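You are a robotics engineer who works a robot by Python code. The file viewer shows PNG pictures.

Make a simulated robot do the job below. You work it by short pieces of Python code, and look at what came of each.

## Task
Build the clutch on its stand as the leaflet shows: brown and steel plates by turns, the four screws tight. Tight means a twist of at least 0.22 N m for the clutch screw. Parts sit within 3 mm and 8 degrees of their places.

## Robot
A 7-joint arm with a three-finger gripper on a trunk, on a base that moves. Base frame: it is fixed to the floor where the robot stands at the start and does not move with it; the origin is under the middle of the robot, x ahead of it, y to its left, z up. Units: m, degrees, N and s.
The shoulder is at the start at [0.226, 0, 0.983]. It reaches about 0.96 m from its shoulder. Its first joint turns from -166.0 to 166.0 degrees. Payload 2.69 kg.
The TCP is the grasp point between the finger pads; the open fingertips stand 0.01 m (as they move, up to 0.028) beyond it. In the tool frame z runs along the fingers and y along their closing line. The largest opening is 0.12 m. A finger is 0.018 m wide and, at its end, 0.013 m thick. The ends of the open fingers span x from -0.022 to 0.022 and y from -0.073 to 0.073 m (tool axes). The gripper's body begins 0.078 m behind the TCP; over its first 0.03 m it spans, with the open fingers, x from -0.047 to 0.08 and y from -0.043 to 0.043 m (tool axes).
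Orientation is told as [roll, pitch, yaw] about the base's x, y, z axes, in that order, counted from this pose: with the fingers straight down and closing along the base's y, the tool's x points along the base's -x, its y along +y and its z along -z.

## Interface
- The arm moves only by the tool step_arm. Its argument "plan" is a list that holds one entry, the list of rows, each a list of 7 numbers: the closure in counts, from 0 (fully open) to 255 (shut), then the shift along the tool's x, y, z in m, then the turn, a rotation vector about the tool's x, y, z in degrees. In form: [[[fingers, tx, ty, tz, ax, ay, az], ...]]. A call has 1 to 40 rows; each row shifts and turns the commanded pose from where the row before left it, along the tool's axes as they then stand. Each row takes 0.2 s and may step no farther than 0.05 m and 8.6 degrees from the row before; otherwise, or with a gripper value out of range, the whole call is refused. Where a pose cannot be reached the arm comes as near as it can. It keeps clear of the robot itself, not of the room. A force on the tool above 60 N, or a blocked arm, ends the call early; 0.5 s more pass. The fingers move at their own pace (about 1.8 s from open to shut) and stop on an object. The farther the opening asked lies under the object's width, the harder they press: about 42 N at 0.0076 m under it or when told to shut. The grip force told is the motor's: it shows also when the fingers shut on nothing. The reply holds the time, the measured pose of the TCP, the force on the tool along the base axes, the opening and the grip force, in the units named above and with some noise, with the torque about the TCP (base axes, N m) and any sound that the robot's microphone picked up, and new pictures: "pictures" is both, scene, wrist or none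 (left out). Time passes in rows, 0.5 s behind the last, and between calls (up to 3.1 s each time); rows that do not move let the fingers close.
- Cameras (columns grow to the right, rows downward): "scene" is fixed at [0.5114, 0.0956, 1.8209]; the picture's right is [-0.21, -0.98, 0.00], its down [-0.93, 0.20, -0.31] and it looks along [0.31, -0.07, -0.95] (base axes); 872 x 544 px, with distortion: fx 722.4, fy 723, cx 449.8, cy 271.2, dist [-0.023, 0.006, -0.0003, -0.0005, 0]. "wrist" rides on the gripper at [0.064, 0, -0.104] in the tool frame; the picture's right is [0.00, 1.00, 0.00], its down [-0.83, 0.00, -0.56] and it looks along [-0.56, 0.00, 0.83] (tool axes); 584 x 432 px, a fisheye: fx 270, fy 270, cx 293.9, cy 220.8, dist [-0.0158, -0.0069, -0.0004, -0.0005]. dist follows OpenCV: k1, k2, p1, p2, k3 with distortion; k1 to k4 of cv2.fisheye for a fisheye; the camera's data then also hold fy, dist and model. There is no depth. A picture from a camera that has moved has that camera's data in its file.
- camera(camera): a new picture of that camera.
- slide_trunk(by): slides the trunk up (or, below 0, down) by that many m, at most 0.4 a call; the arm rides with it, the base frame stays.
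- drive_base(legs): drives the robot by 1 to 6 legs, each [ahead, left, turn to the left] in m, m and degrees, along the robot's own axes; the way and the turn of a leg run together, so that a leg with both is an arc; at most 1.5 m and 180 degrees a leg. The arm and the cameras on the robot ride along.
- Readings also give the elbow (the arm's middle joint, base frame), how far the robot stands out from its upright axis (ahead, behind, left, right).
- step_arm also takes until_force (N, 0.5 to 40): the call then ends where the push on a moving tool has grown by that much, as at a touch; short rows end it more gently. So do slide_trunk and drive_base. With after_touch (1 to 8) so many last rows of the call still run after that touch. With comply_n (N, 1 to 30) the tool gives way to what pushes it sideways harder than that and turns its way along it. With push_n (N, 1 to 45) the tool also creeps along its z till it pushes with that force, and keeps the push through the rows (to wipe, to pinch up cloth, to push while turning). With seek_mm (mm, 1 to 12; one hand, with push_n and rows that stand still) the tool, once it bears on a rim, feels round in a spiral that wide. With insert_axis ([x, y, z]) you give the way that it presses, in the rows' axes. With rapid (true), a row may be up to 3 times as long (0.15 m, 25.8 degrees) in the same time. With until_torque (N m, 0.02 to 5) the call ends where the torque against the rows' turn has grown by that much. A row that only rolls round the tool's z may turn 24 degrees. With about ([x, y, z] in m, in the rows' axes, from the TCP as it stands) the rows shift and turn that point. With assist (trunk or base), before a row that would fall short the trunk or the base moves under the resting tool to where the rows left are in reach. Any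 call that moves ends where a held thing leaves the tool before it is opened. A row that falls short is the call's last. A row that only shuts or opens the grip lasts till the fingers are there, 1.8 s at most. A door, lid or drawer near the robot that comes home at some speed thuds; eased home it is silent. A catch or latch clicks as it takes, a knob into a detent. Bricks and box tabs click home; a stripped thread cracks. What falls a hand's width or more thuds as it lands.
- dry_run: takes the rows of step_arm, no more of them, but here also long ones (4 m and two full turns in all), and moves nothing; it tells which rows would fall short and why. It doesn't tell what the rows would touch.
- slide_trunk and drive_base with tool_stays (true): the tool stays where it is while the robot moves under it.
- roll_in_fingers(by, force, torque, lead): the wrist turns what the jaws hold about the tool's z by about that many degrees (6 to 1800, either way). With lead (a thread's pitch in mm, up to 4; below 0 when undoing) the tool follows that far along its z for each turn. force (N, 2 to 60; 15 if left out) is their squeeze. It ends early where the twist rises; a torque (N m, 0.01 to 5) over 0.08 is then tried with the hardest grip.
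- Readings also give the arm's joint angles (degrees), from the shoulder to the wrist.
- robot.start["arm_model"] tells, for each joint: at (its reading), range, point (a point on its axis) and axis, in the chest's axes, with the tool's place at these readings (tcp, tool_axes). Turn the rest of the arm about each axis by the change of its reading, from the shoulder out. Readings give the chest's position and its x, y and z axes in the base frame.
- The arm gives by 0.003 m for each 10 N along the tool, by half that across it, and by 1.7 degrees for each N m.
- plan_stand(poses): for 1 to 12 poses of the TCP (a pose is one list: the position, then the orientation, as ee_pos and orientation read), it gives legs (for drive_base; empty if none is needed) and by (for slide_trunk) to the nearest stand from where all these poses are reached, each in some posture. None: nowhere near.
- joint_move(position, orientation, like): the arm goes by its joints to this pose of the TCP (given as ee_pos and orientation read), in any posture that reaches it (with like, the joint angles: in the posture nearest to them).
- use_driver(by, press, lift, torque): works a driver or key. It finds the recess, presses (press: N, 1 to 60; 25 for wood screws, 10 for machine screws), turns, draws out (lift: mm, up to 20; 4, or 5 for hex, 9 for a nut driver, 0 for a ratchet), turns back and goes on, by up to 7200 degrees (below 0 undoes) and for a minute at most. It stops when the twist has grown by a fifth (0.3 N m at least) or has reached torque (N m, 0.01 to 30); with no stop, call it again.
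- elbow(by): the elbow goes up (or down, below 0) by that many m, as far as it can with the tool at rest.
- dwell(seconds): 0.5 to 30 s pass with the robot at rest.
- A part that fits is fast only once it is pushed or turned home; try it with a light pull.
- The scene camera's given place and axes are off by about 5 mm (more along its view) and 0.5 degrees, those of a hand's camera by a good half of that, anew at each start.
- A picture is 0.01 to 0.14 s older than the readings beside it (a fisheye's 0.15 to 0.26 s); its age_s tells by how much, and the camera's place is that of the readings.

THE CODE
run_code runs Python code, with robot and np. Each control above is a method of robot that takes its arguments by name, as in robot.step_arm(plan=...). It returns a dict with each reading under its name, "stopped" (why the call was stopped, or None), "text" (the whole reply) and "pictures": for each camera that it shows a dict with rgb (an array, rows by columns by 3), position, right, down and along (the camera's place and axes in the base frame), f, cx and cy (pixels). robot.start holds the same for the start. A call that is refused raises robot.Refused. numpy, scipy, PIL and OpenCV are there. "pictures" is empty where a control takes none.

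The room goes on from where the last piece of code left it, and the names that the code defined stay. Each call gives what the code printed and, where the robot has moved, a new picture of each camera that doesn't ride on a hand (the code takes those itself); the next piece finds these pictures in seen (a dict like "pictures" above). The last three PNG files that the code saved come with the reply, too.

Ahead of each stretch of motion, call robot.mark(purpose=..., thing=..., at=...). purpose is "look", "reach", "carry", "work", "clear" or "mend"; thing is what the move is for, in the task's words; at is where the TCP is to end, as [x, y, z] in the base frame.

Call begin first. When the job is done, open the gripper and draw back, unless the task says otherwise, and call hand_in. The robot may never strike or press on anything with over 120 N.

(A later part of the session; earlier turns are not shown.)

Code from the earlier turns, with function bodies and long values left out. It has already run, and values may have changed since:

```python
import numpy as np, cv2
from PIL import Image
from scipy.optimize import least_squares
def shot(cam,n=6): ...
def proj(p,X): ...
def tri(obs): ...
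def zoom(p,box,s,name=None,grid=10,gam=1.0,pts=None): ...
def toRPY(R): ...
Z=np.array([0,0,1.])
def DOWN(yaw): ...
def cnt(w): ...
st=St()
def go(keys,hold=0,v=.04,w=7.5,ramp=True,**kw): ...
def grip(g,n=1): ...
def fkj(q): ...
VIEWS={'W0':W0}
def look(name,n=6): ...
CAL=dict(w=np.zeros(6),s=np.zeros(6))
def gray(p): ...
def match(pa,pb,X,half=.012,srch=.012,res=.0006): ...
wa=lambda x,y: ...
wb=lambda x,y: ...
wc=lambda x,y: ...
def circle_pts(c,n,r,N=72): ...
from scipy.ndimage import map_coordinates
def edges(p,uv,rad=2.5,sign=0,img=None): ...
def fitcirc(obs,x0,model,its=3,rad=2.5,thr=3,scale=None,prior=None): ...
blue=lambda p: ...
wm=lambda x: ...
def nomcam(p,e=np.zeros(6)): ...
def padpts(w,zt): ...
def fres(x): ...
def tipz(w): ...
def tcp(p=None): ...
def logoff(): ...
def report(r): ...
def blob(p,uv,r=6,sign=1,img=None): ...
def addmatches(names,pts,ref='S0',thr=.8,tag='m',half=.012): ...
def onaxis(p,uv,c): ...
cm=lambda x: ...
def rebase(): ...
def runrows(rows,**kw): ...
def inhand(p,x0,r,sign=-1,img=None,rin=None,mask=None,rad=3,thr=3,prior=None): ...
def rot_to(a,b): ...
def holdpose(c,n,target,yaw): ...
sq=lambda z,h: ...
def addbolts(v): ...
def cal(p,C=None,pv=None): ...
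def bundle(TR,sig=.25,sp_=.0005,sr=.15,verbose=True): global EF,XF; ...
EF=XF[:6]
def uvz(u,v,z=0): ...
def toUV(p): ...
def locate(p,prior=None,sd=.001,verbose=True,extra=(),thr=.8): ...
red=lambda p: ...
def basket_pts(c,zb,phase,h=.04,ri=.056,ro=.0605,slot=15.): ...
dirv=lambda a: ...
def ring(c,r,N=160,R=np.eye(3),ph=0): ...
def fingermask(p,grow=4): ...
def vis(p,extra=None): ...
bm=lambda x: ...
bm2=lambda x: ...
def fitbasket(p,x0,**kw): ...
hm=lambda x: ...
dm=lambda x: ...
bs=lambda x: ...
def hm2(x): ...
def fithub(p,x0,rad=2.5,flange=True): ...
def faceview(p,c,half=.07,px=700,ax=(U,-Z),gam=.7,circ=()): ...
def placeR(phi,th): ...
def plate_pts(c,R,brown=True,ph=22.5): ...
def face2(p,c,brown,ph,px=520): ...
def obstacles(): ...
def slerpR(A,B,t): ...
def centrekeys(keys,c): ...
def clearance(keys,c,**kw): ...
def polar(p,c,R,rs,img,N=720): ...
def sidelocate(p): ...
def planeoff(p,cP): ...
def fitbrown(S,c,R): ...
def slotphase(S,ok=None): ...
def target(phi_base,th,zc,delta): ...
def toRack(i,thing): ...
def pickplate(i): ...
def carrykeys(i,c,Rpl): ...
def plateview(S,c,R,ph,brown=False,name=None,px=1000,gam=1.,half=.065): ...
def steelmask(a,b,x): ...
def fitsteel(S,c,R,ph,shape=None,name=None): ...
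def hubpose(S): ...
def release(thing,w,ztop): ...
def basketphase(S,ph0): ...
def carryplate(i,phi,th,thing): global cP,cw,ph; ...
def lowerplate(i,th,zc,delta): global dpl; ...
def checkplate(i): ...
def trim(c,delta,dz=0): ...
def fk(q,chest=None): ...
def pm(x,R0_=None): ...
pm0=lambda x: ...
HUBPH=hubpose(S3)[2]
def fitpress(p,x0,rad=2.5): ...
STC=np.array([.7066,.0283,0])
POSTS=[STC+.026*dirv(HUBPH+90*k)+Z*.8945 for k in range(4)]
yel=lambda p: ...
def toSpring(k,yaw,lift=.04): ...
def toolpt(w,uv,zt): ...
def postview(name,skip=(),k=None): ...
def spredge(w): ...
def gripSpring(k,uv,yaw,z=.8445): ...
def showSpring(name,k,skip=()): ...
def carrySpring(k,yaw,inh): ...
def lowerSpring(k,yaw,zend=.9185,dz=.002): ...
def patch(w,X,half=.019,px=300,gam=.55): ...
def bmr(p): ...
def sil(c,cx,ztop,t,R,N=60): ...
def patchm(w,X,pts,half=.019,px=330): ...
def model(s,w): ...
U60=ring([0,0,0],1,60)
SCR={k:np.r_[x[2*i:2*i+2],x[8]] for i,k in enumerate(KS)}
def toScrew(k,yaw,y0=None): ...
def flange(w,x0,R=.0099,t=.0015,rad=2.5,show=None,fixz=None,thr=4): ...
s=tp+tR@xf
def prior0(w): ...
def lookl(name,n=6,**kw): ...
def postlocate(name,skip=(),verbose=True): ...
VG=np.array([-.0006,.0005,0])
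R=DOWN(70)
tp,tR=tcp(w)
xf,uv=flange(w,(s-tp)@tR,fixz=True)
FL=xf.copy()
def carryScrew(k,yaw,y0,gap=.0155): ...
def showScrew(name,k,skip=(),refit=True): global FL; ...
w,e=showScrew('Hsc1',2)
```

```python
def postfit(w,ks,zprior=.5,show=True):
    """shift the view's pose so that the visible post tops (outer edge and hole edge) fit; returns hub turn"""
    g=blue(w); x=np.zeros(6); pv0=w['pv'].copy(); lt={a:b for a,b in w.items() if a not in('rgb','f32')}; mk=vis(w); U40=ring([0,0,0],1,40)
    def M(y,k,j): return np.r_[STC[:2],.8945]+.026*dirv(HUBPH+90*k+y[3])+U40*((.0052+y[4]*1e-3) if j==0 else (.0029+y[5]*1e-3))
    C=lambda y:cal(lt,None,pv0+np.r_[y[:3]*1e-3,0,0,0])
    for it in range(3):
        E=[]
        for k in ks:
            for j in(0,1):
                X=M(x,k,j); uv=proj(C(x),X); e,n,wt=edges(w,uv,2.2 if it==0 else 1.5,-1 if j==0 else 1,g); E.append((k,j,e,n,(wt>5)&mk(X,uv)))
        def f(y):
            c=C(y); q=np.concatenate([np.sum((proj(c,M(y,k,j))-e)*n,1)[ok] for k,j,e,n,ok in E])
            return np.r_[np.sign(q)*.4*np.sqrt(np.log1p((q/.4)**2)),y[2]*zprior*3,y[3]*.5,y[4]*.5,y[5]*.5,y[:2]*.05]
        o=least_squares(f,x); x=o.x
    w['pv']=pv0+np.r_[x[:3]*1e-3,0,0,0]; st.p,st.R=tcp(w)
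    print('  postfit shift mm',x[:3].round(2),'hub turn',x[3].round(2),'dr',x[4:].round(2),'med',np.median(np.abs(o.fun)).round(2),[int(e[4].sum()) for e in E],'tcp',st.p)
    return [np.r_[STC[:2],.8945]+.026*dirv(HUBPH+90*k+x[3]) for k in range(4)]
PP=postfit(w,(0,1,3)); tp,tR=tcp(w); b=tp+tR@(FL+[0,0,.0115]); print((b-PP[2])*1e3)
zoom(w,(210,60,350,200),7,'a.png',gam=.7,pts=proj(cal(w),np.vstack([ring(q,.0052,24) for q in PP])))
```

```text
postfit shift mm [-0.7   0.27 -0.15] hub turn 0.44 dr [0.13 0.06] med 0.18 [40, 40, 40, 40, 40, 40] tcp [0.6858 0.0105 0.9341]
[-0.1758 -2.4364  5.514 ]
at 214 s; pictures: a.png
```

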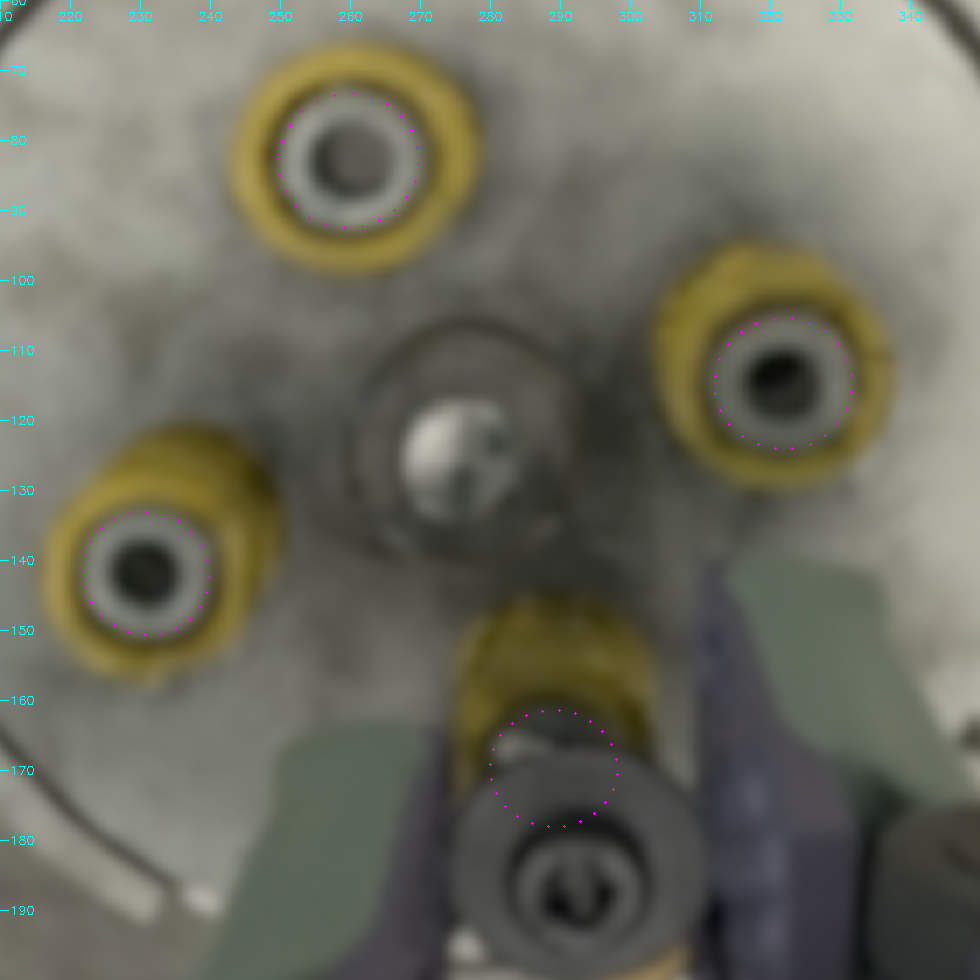

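```python
TIP=np.array([0,0,.0115])
def scrview(name,k,ks):
    w=look(name); locate(w,prior=prior0(w),sd=.0009,verbose=False); PP=postfit(w,ks); tp,tR=tcp(w); b=tp+tR@(FL+TIP)
    print('  tip err mm',((b-PP[k])*1e3).round(2),'rpy',toRPY(tR).round(2))
    zoom(w,(210,70,370,220),6,'a.png',gam=.7,pts=proj(cal(w),np.vstack([ring(q,.0052,24) for q in PP]+[(FL+U60*.0099+np.outer(U60[:,0]>0,Z)*.0015)@tR.T+tp]))); return w,PP
R=DOWN(200); r=go([(PP[2]+[0,0,.002]-R@(FL+TIP),R,None,.003)],ramp=False,hold=1,until_force=4)
w,PP=scrview('H2sc1',2,(0,1,3))
```

```text
t 214.4 tcp [0.6858 0.014  0.929 ] [  -0.22    0.18 -159.91] -cmd mm [-0.1  0.9 -1.6] F [1.2, -0.6, -0.2] T [0.0, 0.01, 0.02] open 0.019 gf 23.6 stop None
   read [0.6856, 0.014, 0.9282] [-0.1, 0.1, -160.0] q [-66.3, 109.4, 72.6, 118.6, 64.7, 95.1, -76.5] elb z 1.1187 {"joints allow a turn about the tool's z of": [250.0, -70.0]}
  postfit shift mm [-0.34  0.31 -0.03] hub turn 0.39 dr [0.12 0.13] med 0.18 [40, 40, 40, 40, 40, 40] tcp [0.6861 0.013  0.9299]
  tip err mm [0.23 0.02 1.32] rpy [  -0.29    0.25 -159.88]
at 214 s; pictures: scene, a.png
```

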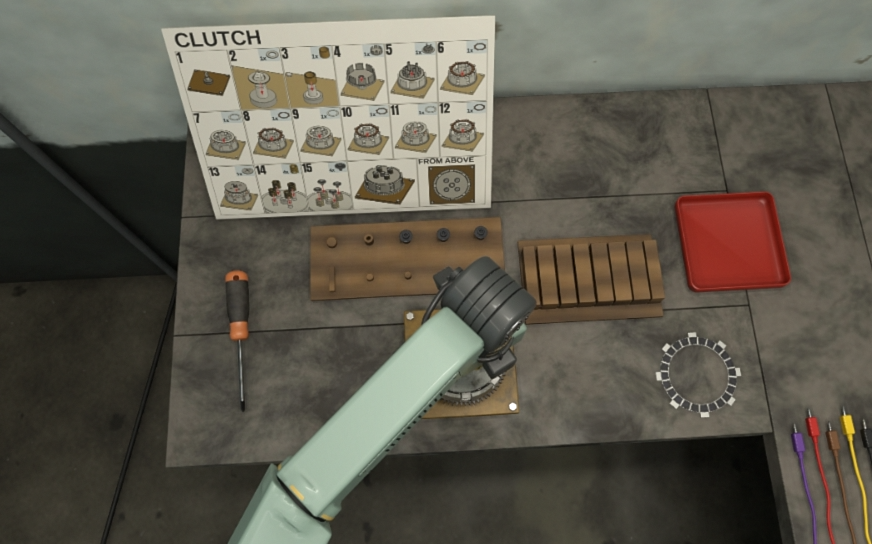

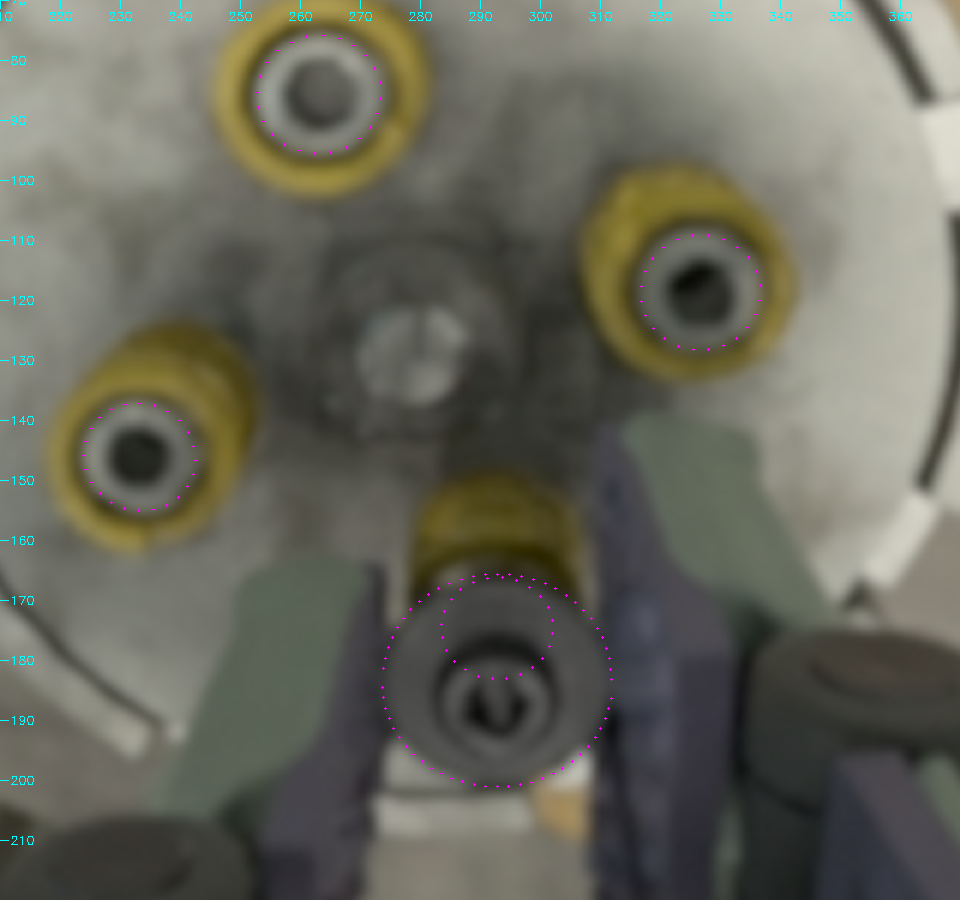

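```python
HUBPH+=.35; POSTS=[np.r_[STC[:2],.8945]+.026*dirv(HUBPH+90*k) for k in range(4)]
r=runrows([[st.g,0,0,.0015,0,0,0]]*7,until_force=4.5); print(r['text'][-600:])
w,PP=scrview('H3sc1',2,(0,1,3))
```

```text
t 216.5 tcp [0.6866 0.0143 0.9234] [   0.19   -0.28 -159.93] -cmd mm [0.4 1.2 4. ] F [-1.6, -0.5, 0.7] T [-0.03, 0.1, -0.02] open 0.0185 gf 23.5 stop stopped in row 7: the force on the tool changed by as much as was asked; the commanded pose now lies on the row's line, as far along as the tool got
   read [0.6853, 0.0145, 0.9219] [0.3, -0.3, -160.0] q [-66.4, 108.7, 73.4, 119.0, 65.2, 94.4, -76.4] elb z 1.1164 {"joints allow a turn about the tool's z of": [250.0, -70.0], 'stopped in row 7': "the force on the tool changed by as much as was asked; the commanded pose now lies on the row's line, as far along as the tool got"}
, 0.1, -0.02]
opening: 0.0185
gripper_force: 23.5
joint angles: [-66.4, 108.7, 73.4, 119.0, 65.2, 94.4, -76.4]
elbow: [0.4597, 0.2946, 1.1164]
joints allow a turn about the tool's z of: [250.0, -70.0]
trunk travel left (down, up): [-0.566, 0.047]
robot x, y, heading: [0.0691, -0.0004, -0.1]
stands out: [0.702, 0.306, 0.367, 0.306]
chest position: [0.1958, 0.0004, 0.9884]
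chest axes: [[1.0, 0.0, 0.0003], [0.0, 1.0, 0.0001], [-0.0003, -0.0001, 1.0]]
stopped in row 7: the force on the tool changed by as much as was asked; the commanded pose now lies on the row's line, as far along as the tool got
  postfit shift mm [-0.96 -0.27 -0.73] hub turn 0.0 dr [0.14 0.19] med 0.19 [40, 40, 40, 40, 40, 40] tcp [0.6855 0.0131 0.9222]
  tip err mm [-0.54 -0.26 -6.35] rpy [   0.23   -0.28 -159.97]
at 217 s; pictures: scene, a.png
```

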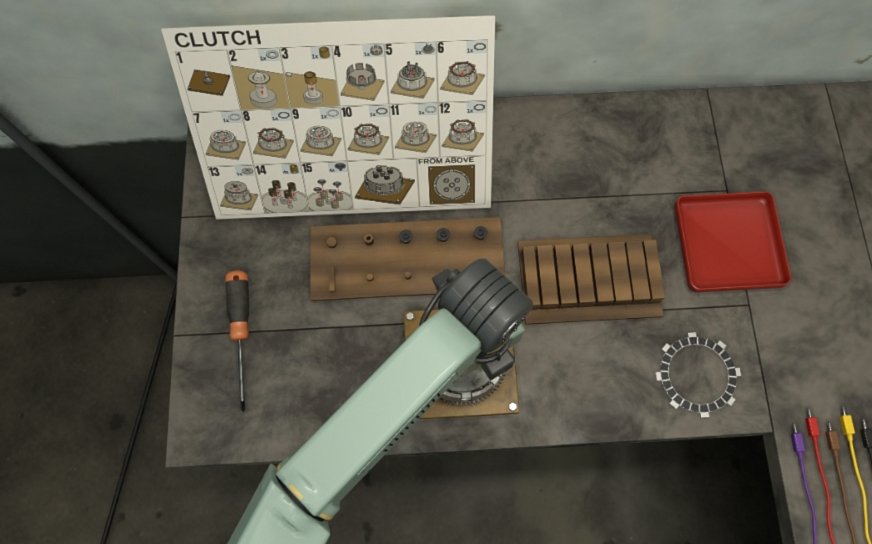

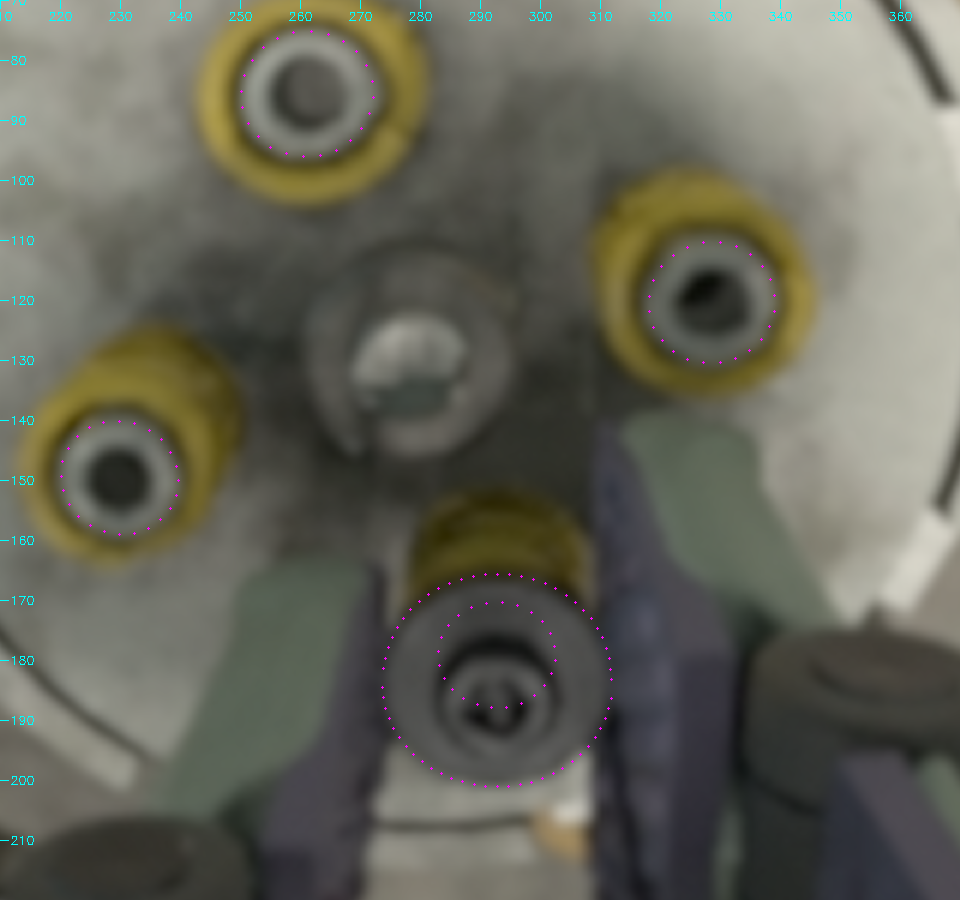

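```python
robot.mark(purpose='work',thing='clutch screw',at=[round(float(v),4) for v in st.p])
r=runrows([[st.g,0,0,0,0,0,15.]]*10,push_n=3,until_torque=.15); print(r['text'][-300:])
w,PP=scrview('T1sc1',2,(0,1,3))
zoom(w,(255,145,335,225),10,'b.png',gam=.6)
```

```text
t 219.0 tcp [0.6859 0.0133 0.9218] [ 0.04  0.06 49.88] -cmd mm [ 0.3  0.2 -0.4] F [-0.6, -0.9, 4.3] T [-0.07, 0.0, 0.04] open 0.0185 gf 23.4 stop None
   read [0.6844, 0.0127, 0.9205] [0.2, 0.0, 49.7] q [-59.2, 91.2, 63.6, 119.2, 75.2, 112.2, 67.0] elb z 1.0112 {"joints allow a turn about the tool's z of": [100.0, -220.0]}
low a turn about the tool's z of: [100.0, -220.0]
trunk travel left (down, up): [-0.566, 0.047]
robot x, y, heading: [0.0691, -0.0004, -0.1]
stands out: [0.665, 0.306, 0.365, 0.306]
chest position: [0.1957, 0.0004, 0.9885]
chest axes: [[1.0, 0.0, 0.0004], [0.0, 1.0, 0.0001], [-0.0004, -0.0001, 1.0]]
  locate: too few 0
  postfit shift mm [-0.94  2.39  0.  ] hub turn -0.01 dr [ 0.07 -0.1 ] med 0.14 [19, 21, 0, 0, 0, 0] tcp [0.6842 0.0154 0.9215]
  tip err mm [-1.65  3.09 -7.08] rpy [ 0.04  0.06 49.88]
at 219 s; pictures: scene, a.png, b.png
```

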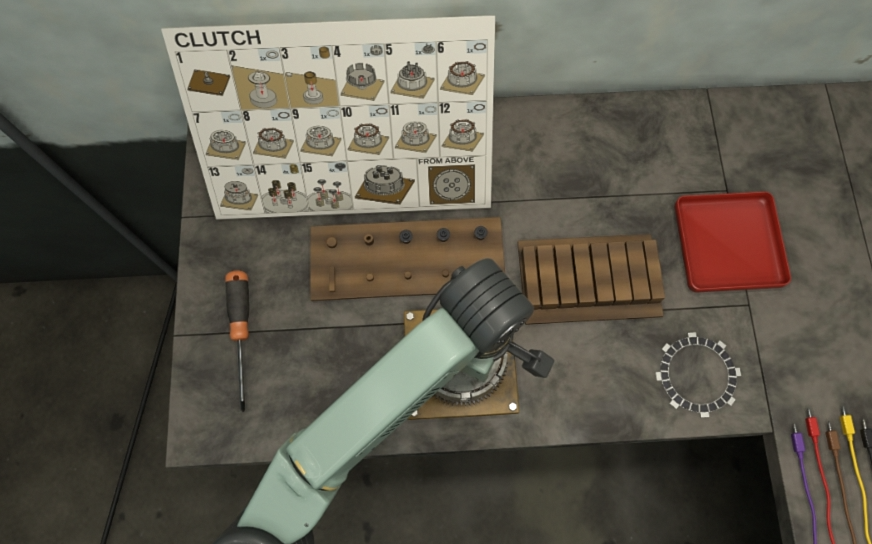

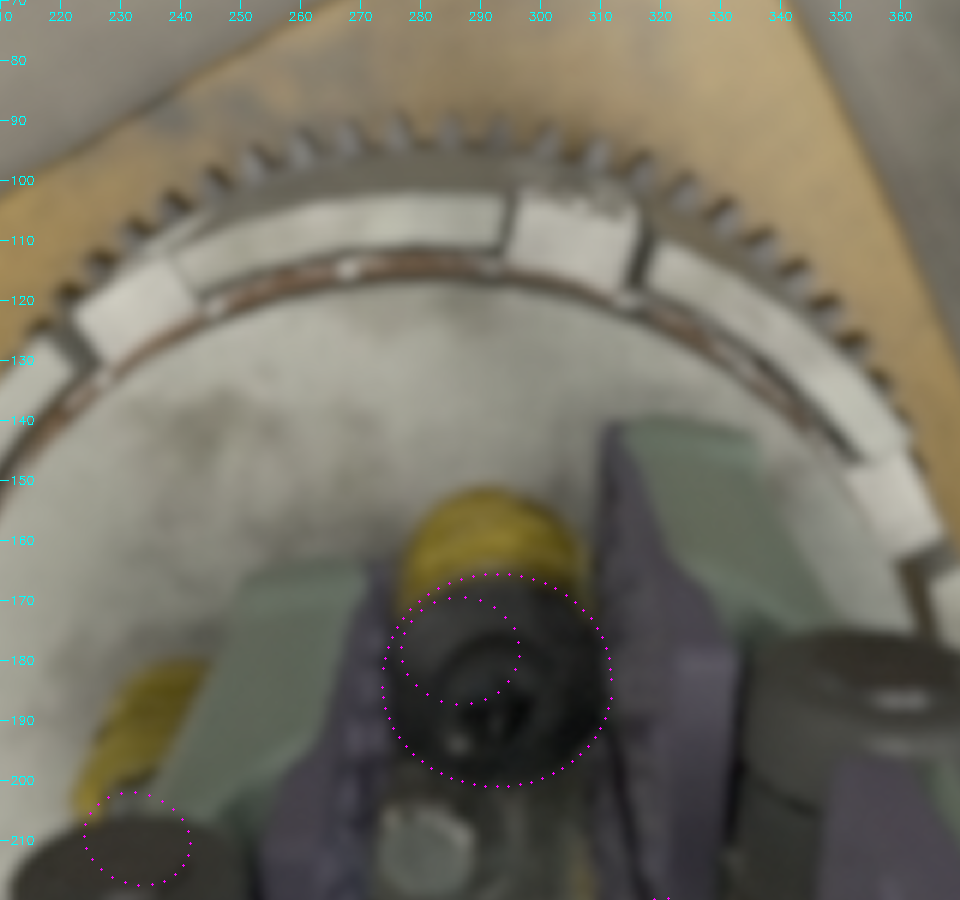

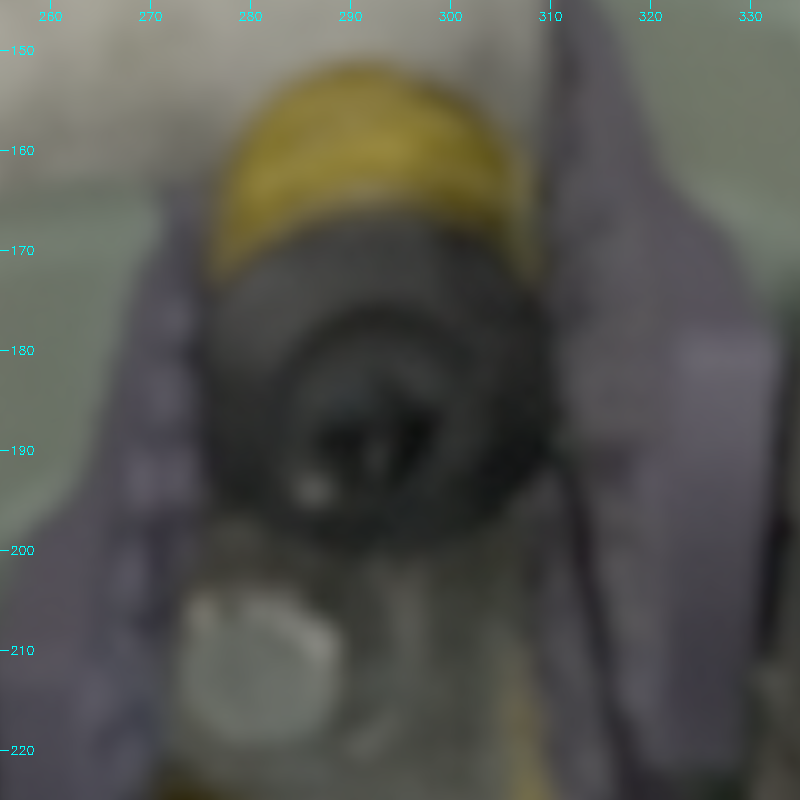

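```python
rebase(); st.p=np.r_[(POSTS[2]-st.R@FL)[:2],.9215]
g1=cnt(.024); g2=cnt(.0165)
rows=[[g1,0,0,0,0,0,0],[g1,0,0,-.005,0,0,0],[g1,0,0,-.0045,0,0,-6]]+[[g2,0,0,0,0,0,-a] for a in(16,22,23,23,23,23,23,23,18,10)]
r=runrows(rows)
w=look('R1sc1'); locate(w,prior=prior0(w),sd=.0009); PP=postfit(w,(0,1,3)); tp,tR=tcp(w)
s=np.r_[PP[2][:2],.899]; print('screw in tool',(s-tp)@tR*1e3)
zoom(w,(210,70,370,220),6,'a.png',gam=.7,pts=proj(cal(w),np.vstack([ring(q,.0052,24) for q in PP]+[ring(s,.0099,40)])))
zoom(w,(255,135,335,215),10,'b.png',gam=.6,pts=proj(cal(w),np.vstack([ring(s,.0099,40),ring(s,.005,24),ring(s+[0,0,.0036],.0045,24)])))
```

```text
t 222.3 tcp [0.6863 0.0146 0.9301] [  0.08   0.06 -99.74] -cmd mm [ 0.5  2.3 -0.9] F [0.5, -0.6, 0.2] T [-0.02, -0.01, 0.04] open 0.0163 gf 0.1 stop None
   read [0.6855, 0.0131, 0.9286] [0.2, 0.1, -99.8] q [-67.0, 111.3, 73.6, 118.7, 63.6, 93.1, -135.7] elb z 1.1277 {"joints allow a turn about the tool's z of": [310.0, -40.0]}
  locate n 12 inl 6 med 0.72 shift mm [-1.5 -0.   0.2] [-0.01  0.03 -0.1 ] sd [0.46 0.32 0.39]
  postfit shift mm [-0.3   0.04 -0.03] hub turn 0.41 dr [-0.14  1.24] med 0.29 [4, 16, 6, 4, 2, 0] tcp [0.6844 0.0146 0.9303]
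screw in tool [-1.7049  1.7967 31.3277]
at 222 s; pictures: scene, a.png, b.png
```

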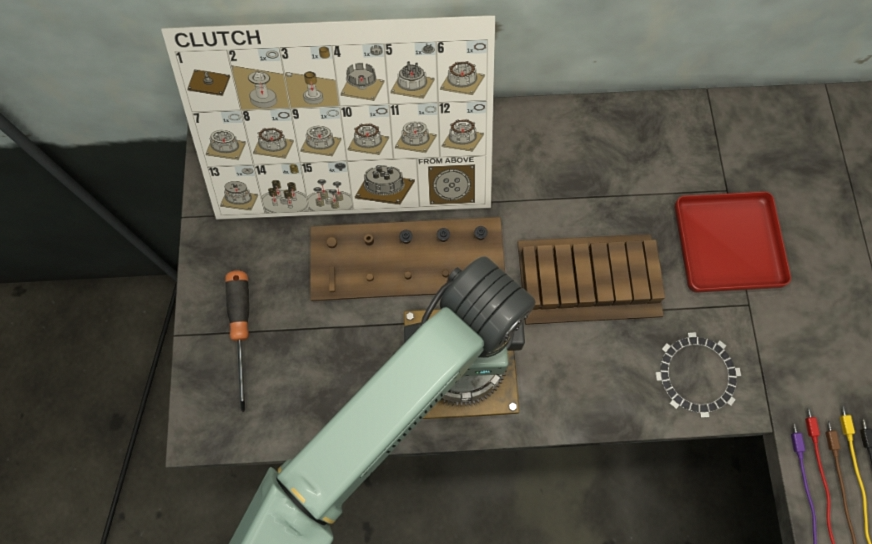

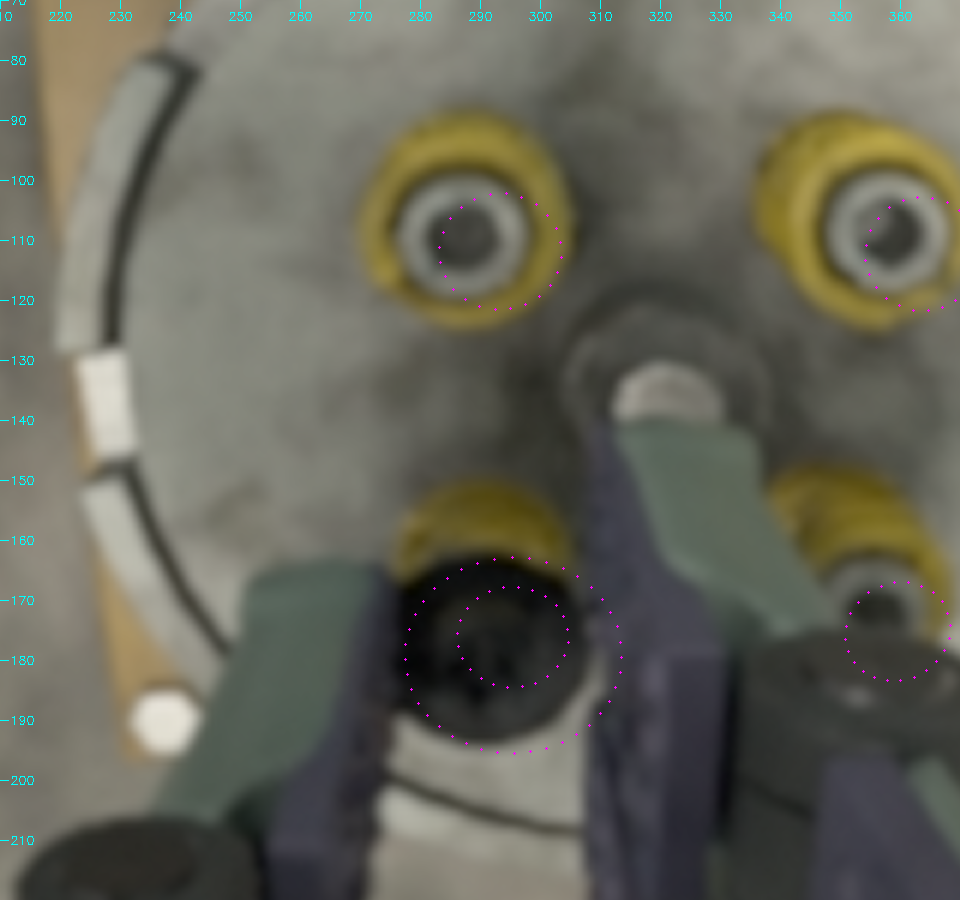

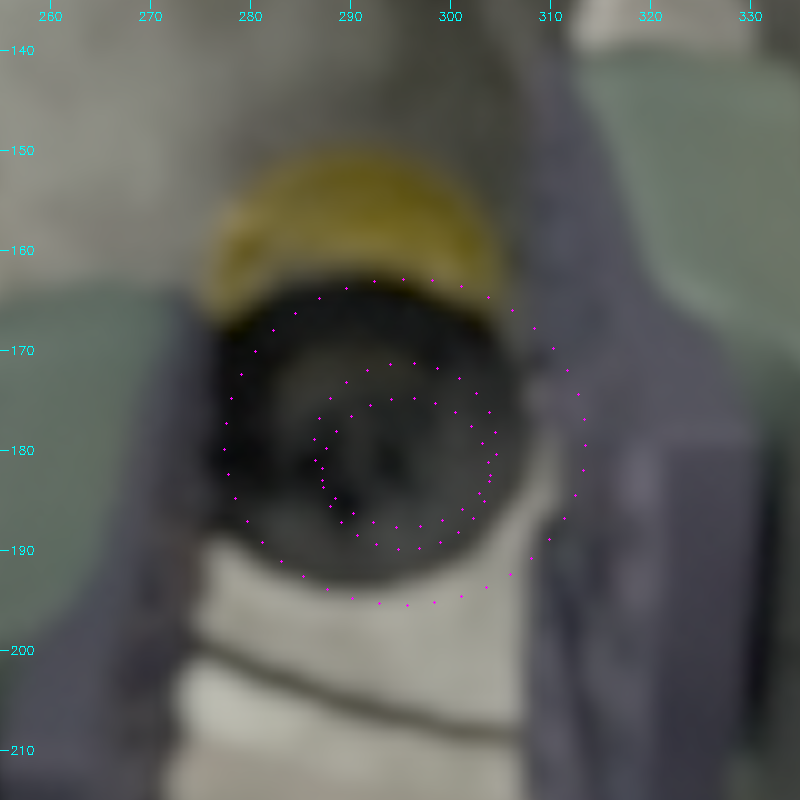

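```python
def coarse(w,ks,rng=.005):
    y=yel(w); g=blue(w); lt={a:b for a,b in w.items() if a not in('rgb','f32')}; fm=fingermask(w,2); pv0=w['pv'].copy(); best=[]
    A=np.vstack([ring(POSTS[k]-[0,0,.002],.0078,24) for k in ks]); B=np.vstack([ring(POSTS[k],.004,24) for k in ks]); c=cal(lt)
    okA=~fm[tuple(np.clip(proj(c,A).round().astype(int),0,[583,431]).T[::-1])]; okB=~fm[tuple(np.clip(proj(c,B).round().astype(int),0,[583,431]).T[::-1])]
    for dx in np.arange(-rng,rng+1e-6,.0005):
        for dy in np.arange(-rng,rng+1e-6,.0005):
            a=proj(c,A[okA]-[dx,dy,0]); b=proj(c,B[okB]-[dx,dy,0]); S=lambda im,q:map_coordinates(im,[q[:,1],q[:,0]],order=1).mean()
            best.append((S(y,a)-S(y,b)+S(g,b),dx,dy))
    b=max(best); w['pv']=pv0+np.r_[b[1],b[2],0,0,0,0]; print('  coarse',np.round(b,4))
w['pv']=np.r_[prior0(dict(w,pv=None)),0,0,0]; coarse(w,(0,1,3)); PP=postfit(w,(0,1,3),zprior=.1); tp,tR=tcp(w)
def flange2(w,x0,R=.0099,t=.0015,rad=3,zw=5,thr=4):
    tp,tR=tcp(w); lt={a:b for a,b in cal(w).items() if a not in('rgb','f32')}; near=U60[:,0]>0; x=np.array(x0,float)*1e3; img=np.sqrt(gray(w))*16; fm=fingermask(w,1)
    M=lambda y:(y*1e-3+U60*R+np.outer(near,Z)*t)@tR.T+tp
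    for it in range(3):
        X=M(x); uv=proj(lt,X); e,n,wt=edges(w,uv,rad if it==0 else 2,1,img); q=e.round().astype(int); ok=(wt>thr)&~fm[q[:,1],q[:,0]]
        def f(y):
            q=np.sum((proj(lt,M(y))-e)*n,1)[ok]; return np.r_[np.sign(q)*.4*np.sqrt(np.log1p((q/.4)**2)),(y[2]-x0[2]*1e3)*zw,(y[:2]-np.array(x0[:2])*1e3)*.05]
        o=least_squares(f,x); x=o.x
    print('  flange tool mm',x.round(2),'n',ok.sum(),'med',np.median(np.abs(o.fun)).round(2)); return x*1e-3,uv
s=np.r_[PP[2][:2],.899]; print('screw in tool',(s-tp)@tR*1e3); xf,uv=flange2(w,(s-tp)@tR)
zoom(w,(210,70,370,220),6,'a.png',gam=.7,pts=np.vstack([proj(cal(w),np.vstack([ring(q,.0052,24) for q in PP])),uv]))
```

```text
coarse [138.7383   0.0015  -0.0015]
  postfit shift mm [-0.35  0.19  0.84] hub turn 1.29 dr [0.15 0.19] med 0.11 [40, 40, 40, 40, 10, 7] tcp [0.687  0.0125 0.9305]
screw in tool [-0.4179 -0.9198 31.4966]
  flange tool mm [-0.81 -1.13 31.5 ] n 21 med 0.07
at 222 s; pictures: a.png
```

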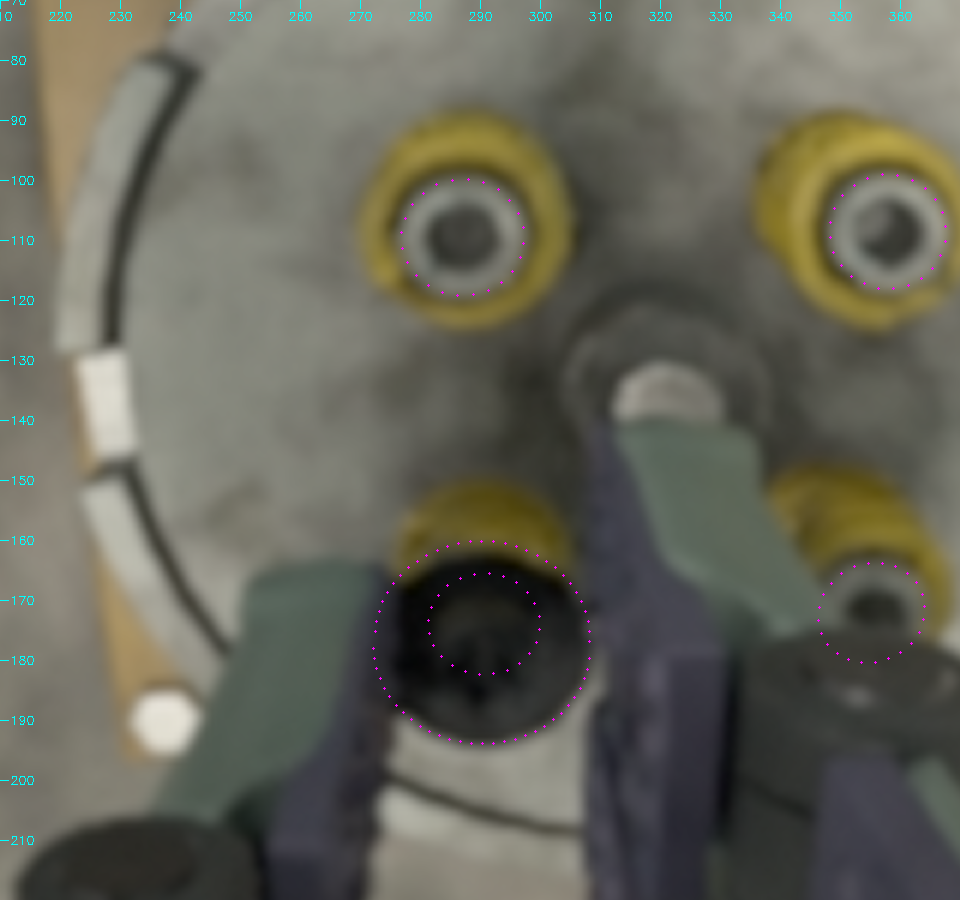

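```python
def tview(name,k,ks,zf):
    w=look(name); w['pv']=np.zeros(6); w['pv']=np.r_[prior0(w),0,0,0]; 
    if ks:
        coarse(w,ks); PP=postfit(w,ks,zprior=.1)
    else: PP=POSTS
    tp,tR=tcp(w); s=np.r_[PP[k][:2],zf]; x0=(s-tp)@tR; print('  screw axis in tool',(x0*1e3).round(2))
    zoom(w,(250,130,340,220),10,'a.png',gam=.55,pts=proj(cal(w),np.vstack([ring(s,.0099,40),ring(s+[0,0,.0036],.0045,24)]))); return w,x0
r=runrows([[st.g,-.0008,-.0021,.001,0,0,0]]+[[st.g,0,0,.0013,0,0,0]]*5,until_force=3.5)
w,x0=tview('D2sc1',2,(0,1,3),.899)
```

```text
t 223.6 tcp [0.6844 0.0136 0.9284] [  0.19   0.02 -99.75] -cmd mm [-0.5  1.5  5.4] F [1.9, 0.3, 1.2] T [0.0, -0.02, 0.04] open 0.0163 gf 0.0 stop stopped in row 4: the force on the tool changed by as much as was asked; the commanded pose now lies on the row's line, as far along as the tool got
   read [0.6841, 0.0139, 0.9285] [0.2, 0.1, -99.8] q [-67.2, 111.4, 73.5, 119.1, 63.5, 93.0, -135.8] elb z 1.131 {"joints allow a turn about the tool's z of": [310.0, -40.0], 'stopped in row 4': "the force on the tool changed by as much as was asked; the commanded pose now lies on the row's line, as far along as the tool got"}
  coarse [129.7429   0.001   -0.001 ]
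  postfit shift mm [-0.32  0.03  0.36] hub turn 0.3 dr [0.12 0.14] med 0.18 [40, 40, 40, 40, 11, 0] tcp [0.6849 0.0128 0.9291]
  screw axis in tool [ 0.03  0.82 30.09]
at 224 s; pictures: scene, a.png
```

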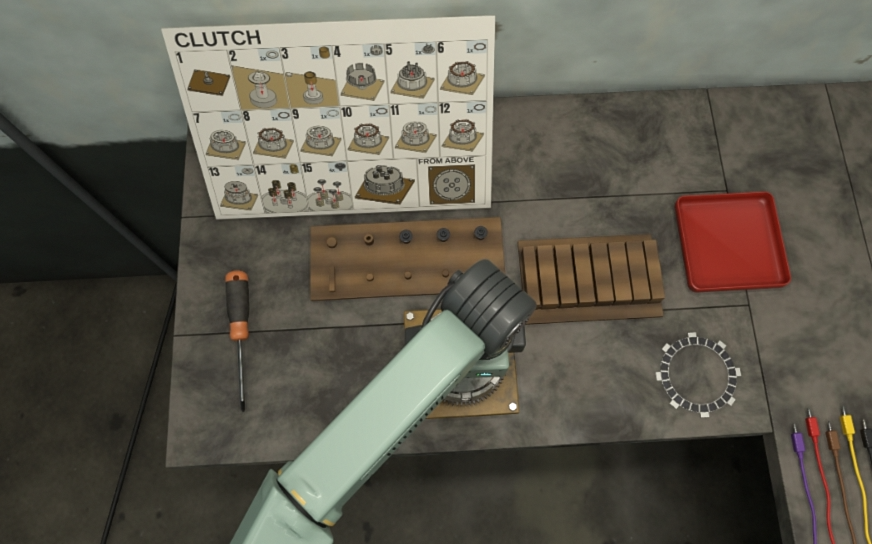

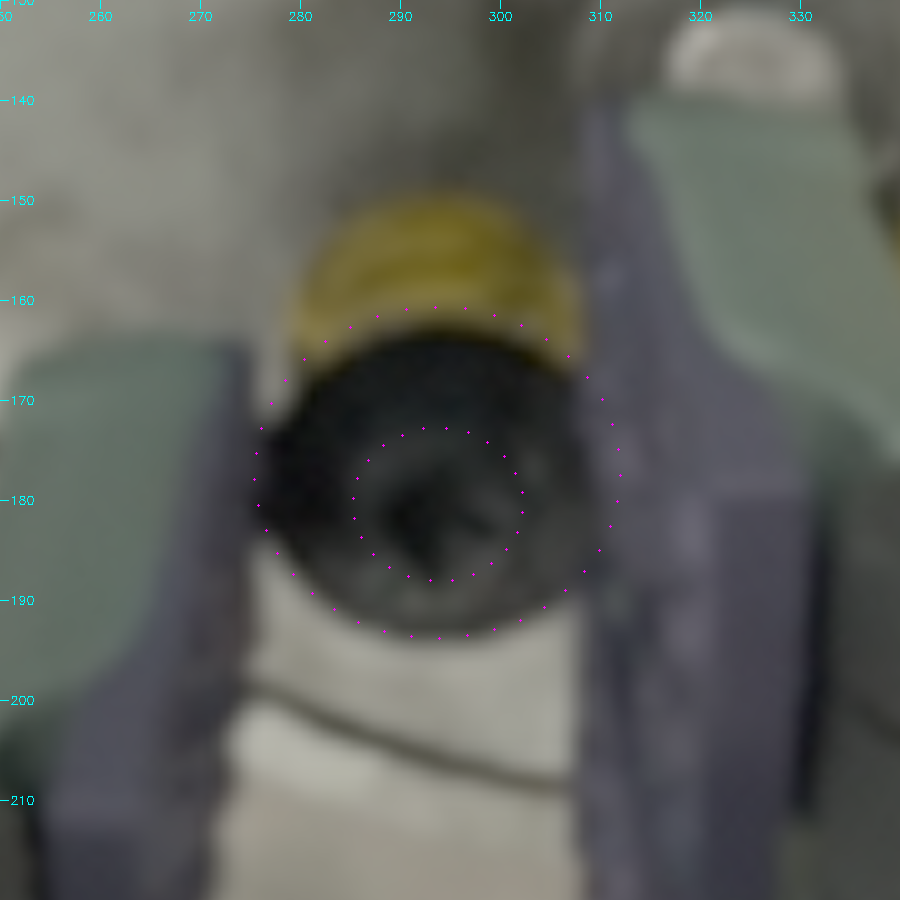

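```python
w2=shot('wrist',24)
def stretch(p,box,s,lo,hi):
    q=dict(p); q['f32']=np.clip((p['f32']-lo)/(hi-lo),0,1)*255; return zoom(q,box,s,None,gam=.8)
A=stretch(w2,(265,150,325,210),8,0,45); B=stretch(VIEWS['R1sc1'],(262,150,322,210),8,0,45); C=stretch(VIEWS['T1sc1'],(263,153,323,213),8,0,45); D=stretch(VIEWS['H3sc1'],(263,153,323,213),8,0,90)
Image.fromarray(np.vstack([np.hstack([A,B]),np.hstack([C,D])])).save('a.png')
for n,p,c in(('now',w2,293),('R1',VIEWS['R1sc1'],290),('T1',VIEWS['T1sc1'],292),('H3',VIEWS['H3sc1'],292)):
    print(n,np.round(gray(p)[156:206,c-1:c+2].mean(1)).astype(int).tolist())
```

```text
now [39, 40, 46, 52, 50, 39, 24, 9, 3, 3, 4, 4, 5, 6, 6, 6, 8, 11, 13, 13, 11, 8, 5, 4, 4, 4, 4, 5, 5, 6, 7, 10, 16, 24, 30, 29, 25, 27, 50, 82, 102, 107, 104, 101, 100, 99, 97, 89, 71, 48]
R1 [40, 43, 48, 52, 50, 39, 24, 11, 5, 4, 4, 5, 7, 8, 11, 13, 15, 15, 15, 14, 13, 12, 12, 11, 11, 10, 10, 8, 7, 5, 6, 10, 15, 18, 20, 21, 21, 26, 53, 88, 108, 111, 107, 103, 103, 103, 101, 90, 68, 44]
T1 [64, 65, 68, 71, 72, 67, 62, 62, 60, 50, 38, 31, 27, 24, 24, 25, 25, 25, 23, 18, 12, 11, 12, 15, 18, 19, 19, 18, 16, 15, 13, 10, 8, 9, 12, 12, 11, 9, 10, 11, 10, 9, 8, 10, 13, 18, 23, 24, 24, 23]
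H3 [24, 26, 25, 27, 30, 33, 33, 30, 25, 20, 20, 28, 38, 39, 36, 34, 34, 35, 33, 24, 14, 7, 8, 15, 29, 43, 47, 44, 39, 37, 37, 34, 29, 25, 20, 17, 25, 41, 54, 58, 54, 53, 52, 50, 53, 75, 101, 110, 108, 97]
at 224 s; pictures: a.png
```

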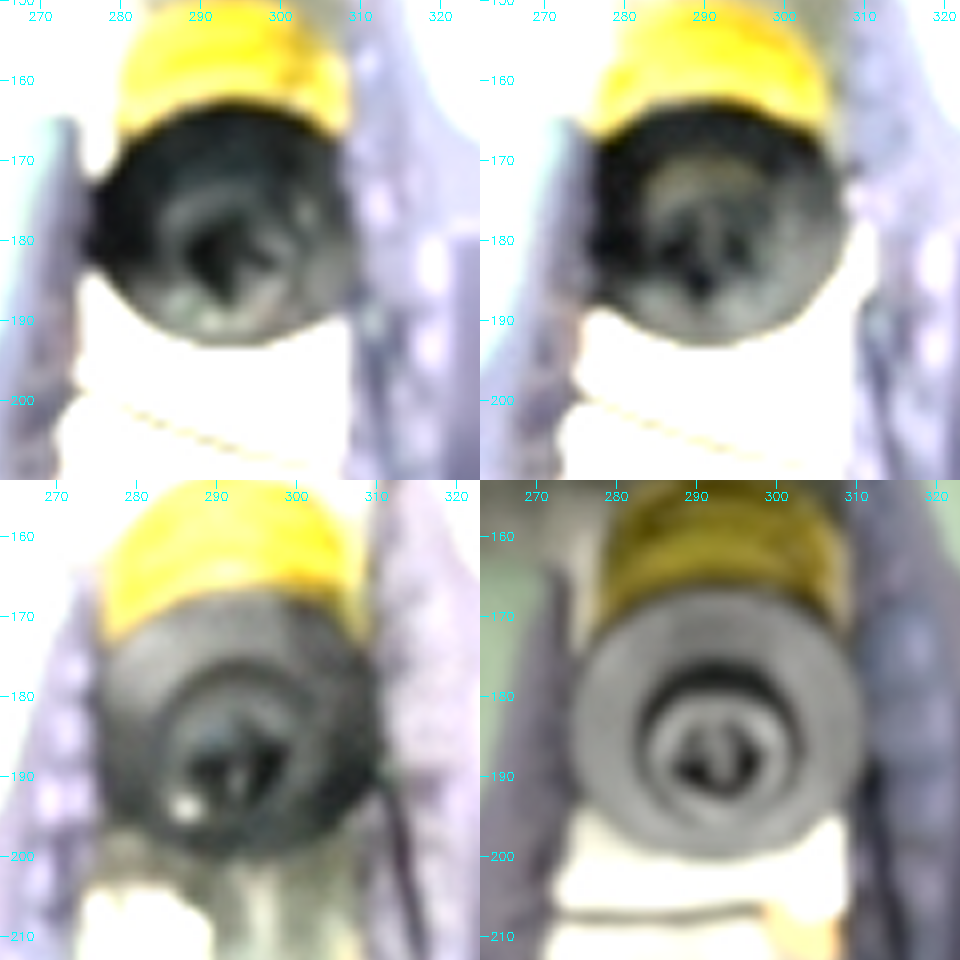

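```python
r=robot.dwell(seconds=1.0); st.r=r; report(r)
```

```text
t 224.6 tcp [0.6844 0.0136 0.9284] [  0.18   0.03 -99.75] -cmd mm [-0.6  0.8 -0.6] F [1.0, 0.9, 1.2] T [0.0, -0.02, -0.04] open 0.0163 gf 0.3 stop None
   read [0.6841, 0.0139, 0.9286] [0.2, 0.1, -99.9] q [-67.2, 111.4, 73.5, 119.1, 63.5, 93.0, -135.8] elb z 1.131 {'mean force': [0.23, 0.24, 0.73]}
at 225 s; pictures: scene
```

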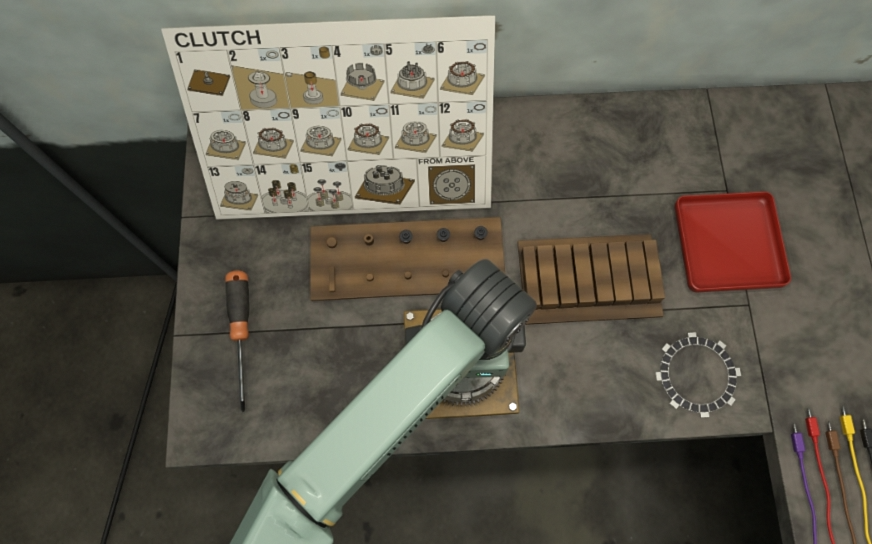

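```python
obs=[('H2sp2',(258.3,145.0)),('Hsp2',(261.3,136.3)),('Hsc1',(276,126)),('H3sc1',(278.3,131.3)),('R1sc1',(321.5,138.8))]
print(tri([(cal(VIEWS[n]),[u]) for n,u in obs]))
for n,u in obs:
    c=cal(VIEWS[n]); zs=np.arange(.880,.895,.0002); e=[np.linalg.norm(proj(c,np.r_[STC[:2],z])[0]-u) for z in zs]; print(n,zs[np.argmin(e)].round(4),round(min(e),2))
print(EF, CAL)
w=VIEWS['D2sc1']; tp,tR=tcp(w); wd=w['open']; pts=[]
for dz in(0,):
    for xa,xb,s in[(-.009,.009,-1),(.004,.022,1),(-.022,-.004,1)]:
        for xx in np.linspace(xa,xb,10): pts+=[(xx,s*wd/2,tipz(wd)+dz)]
        for yy in np.linspace(0,.013,8): pts+=[(xb,s*(wd/2+yy),tipz(wd)+dz)]
        for zz in np.linspace(0,.046,16): pts+=[(xb,s*(wd/2),tipz(wd)-zz)]
w['f32']=w2['f32']
zoom(w,(230,125,360,255),7,'a.png',gam=.6,pts=proj(cal(w),np.array(pts)@tR.T+tp))
zoom(w,(230,125,360,255),7,'b.png',gam=.6)
```

```text
(array([0.706 , 0.0282, 0.8868]), [0.0001, 0.0004, 0.0003, 0.0001, 0.0005])
H2sp2 0.8852 0.66
Hsp2 0.8842 0.42
Hsc1 0.89 0.5
H3sc1 0.8886 0.01
R1sc1 0.8884 0.7
[ 0.0005  0.0019  0.0024 -0.0412  0.1649 -0.0881] {'w': array([ 0.0005,  0.0019,  0.0024, -0.0004,  0.0463, -0.0127]), 's': array([ 0.0034, -0.0026, -0.0062,  0.1317,  0.3568, -0.1007])}
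at 225 s; pictures: a.png, b.png
```

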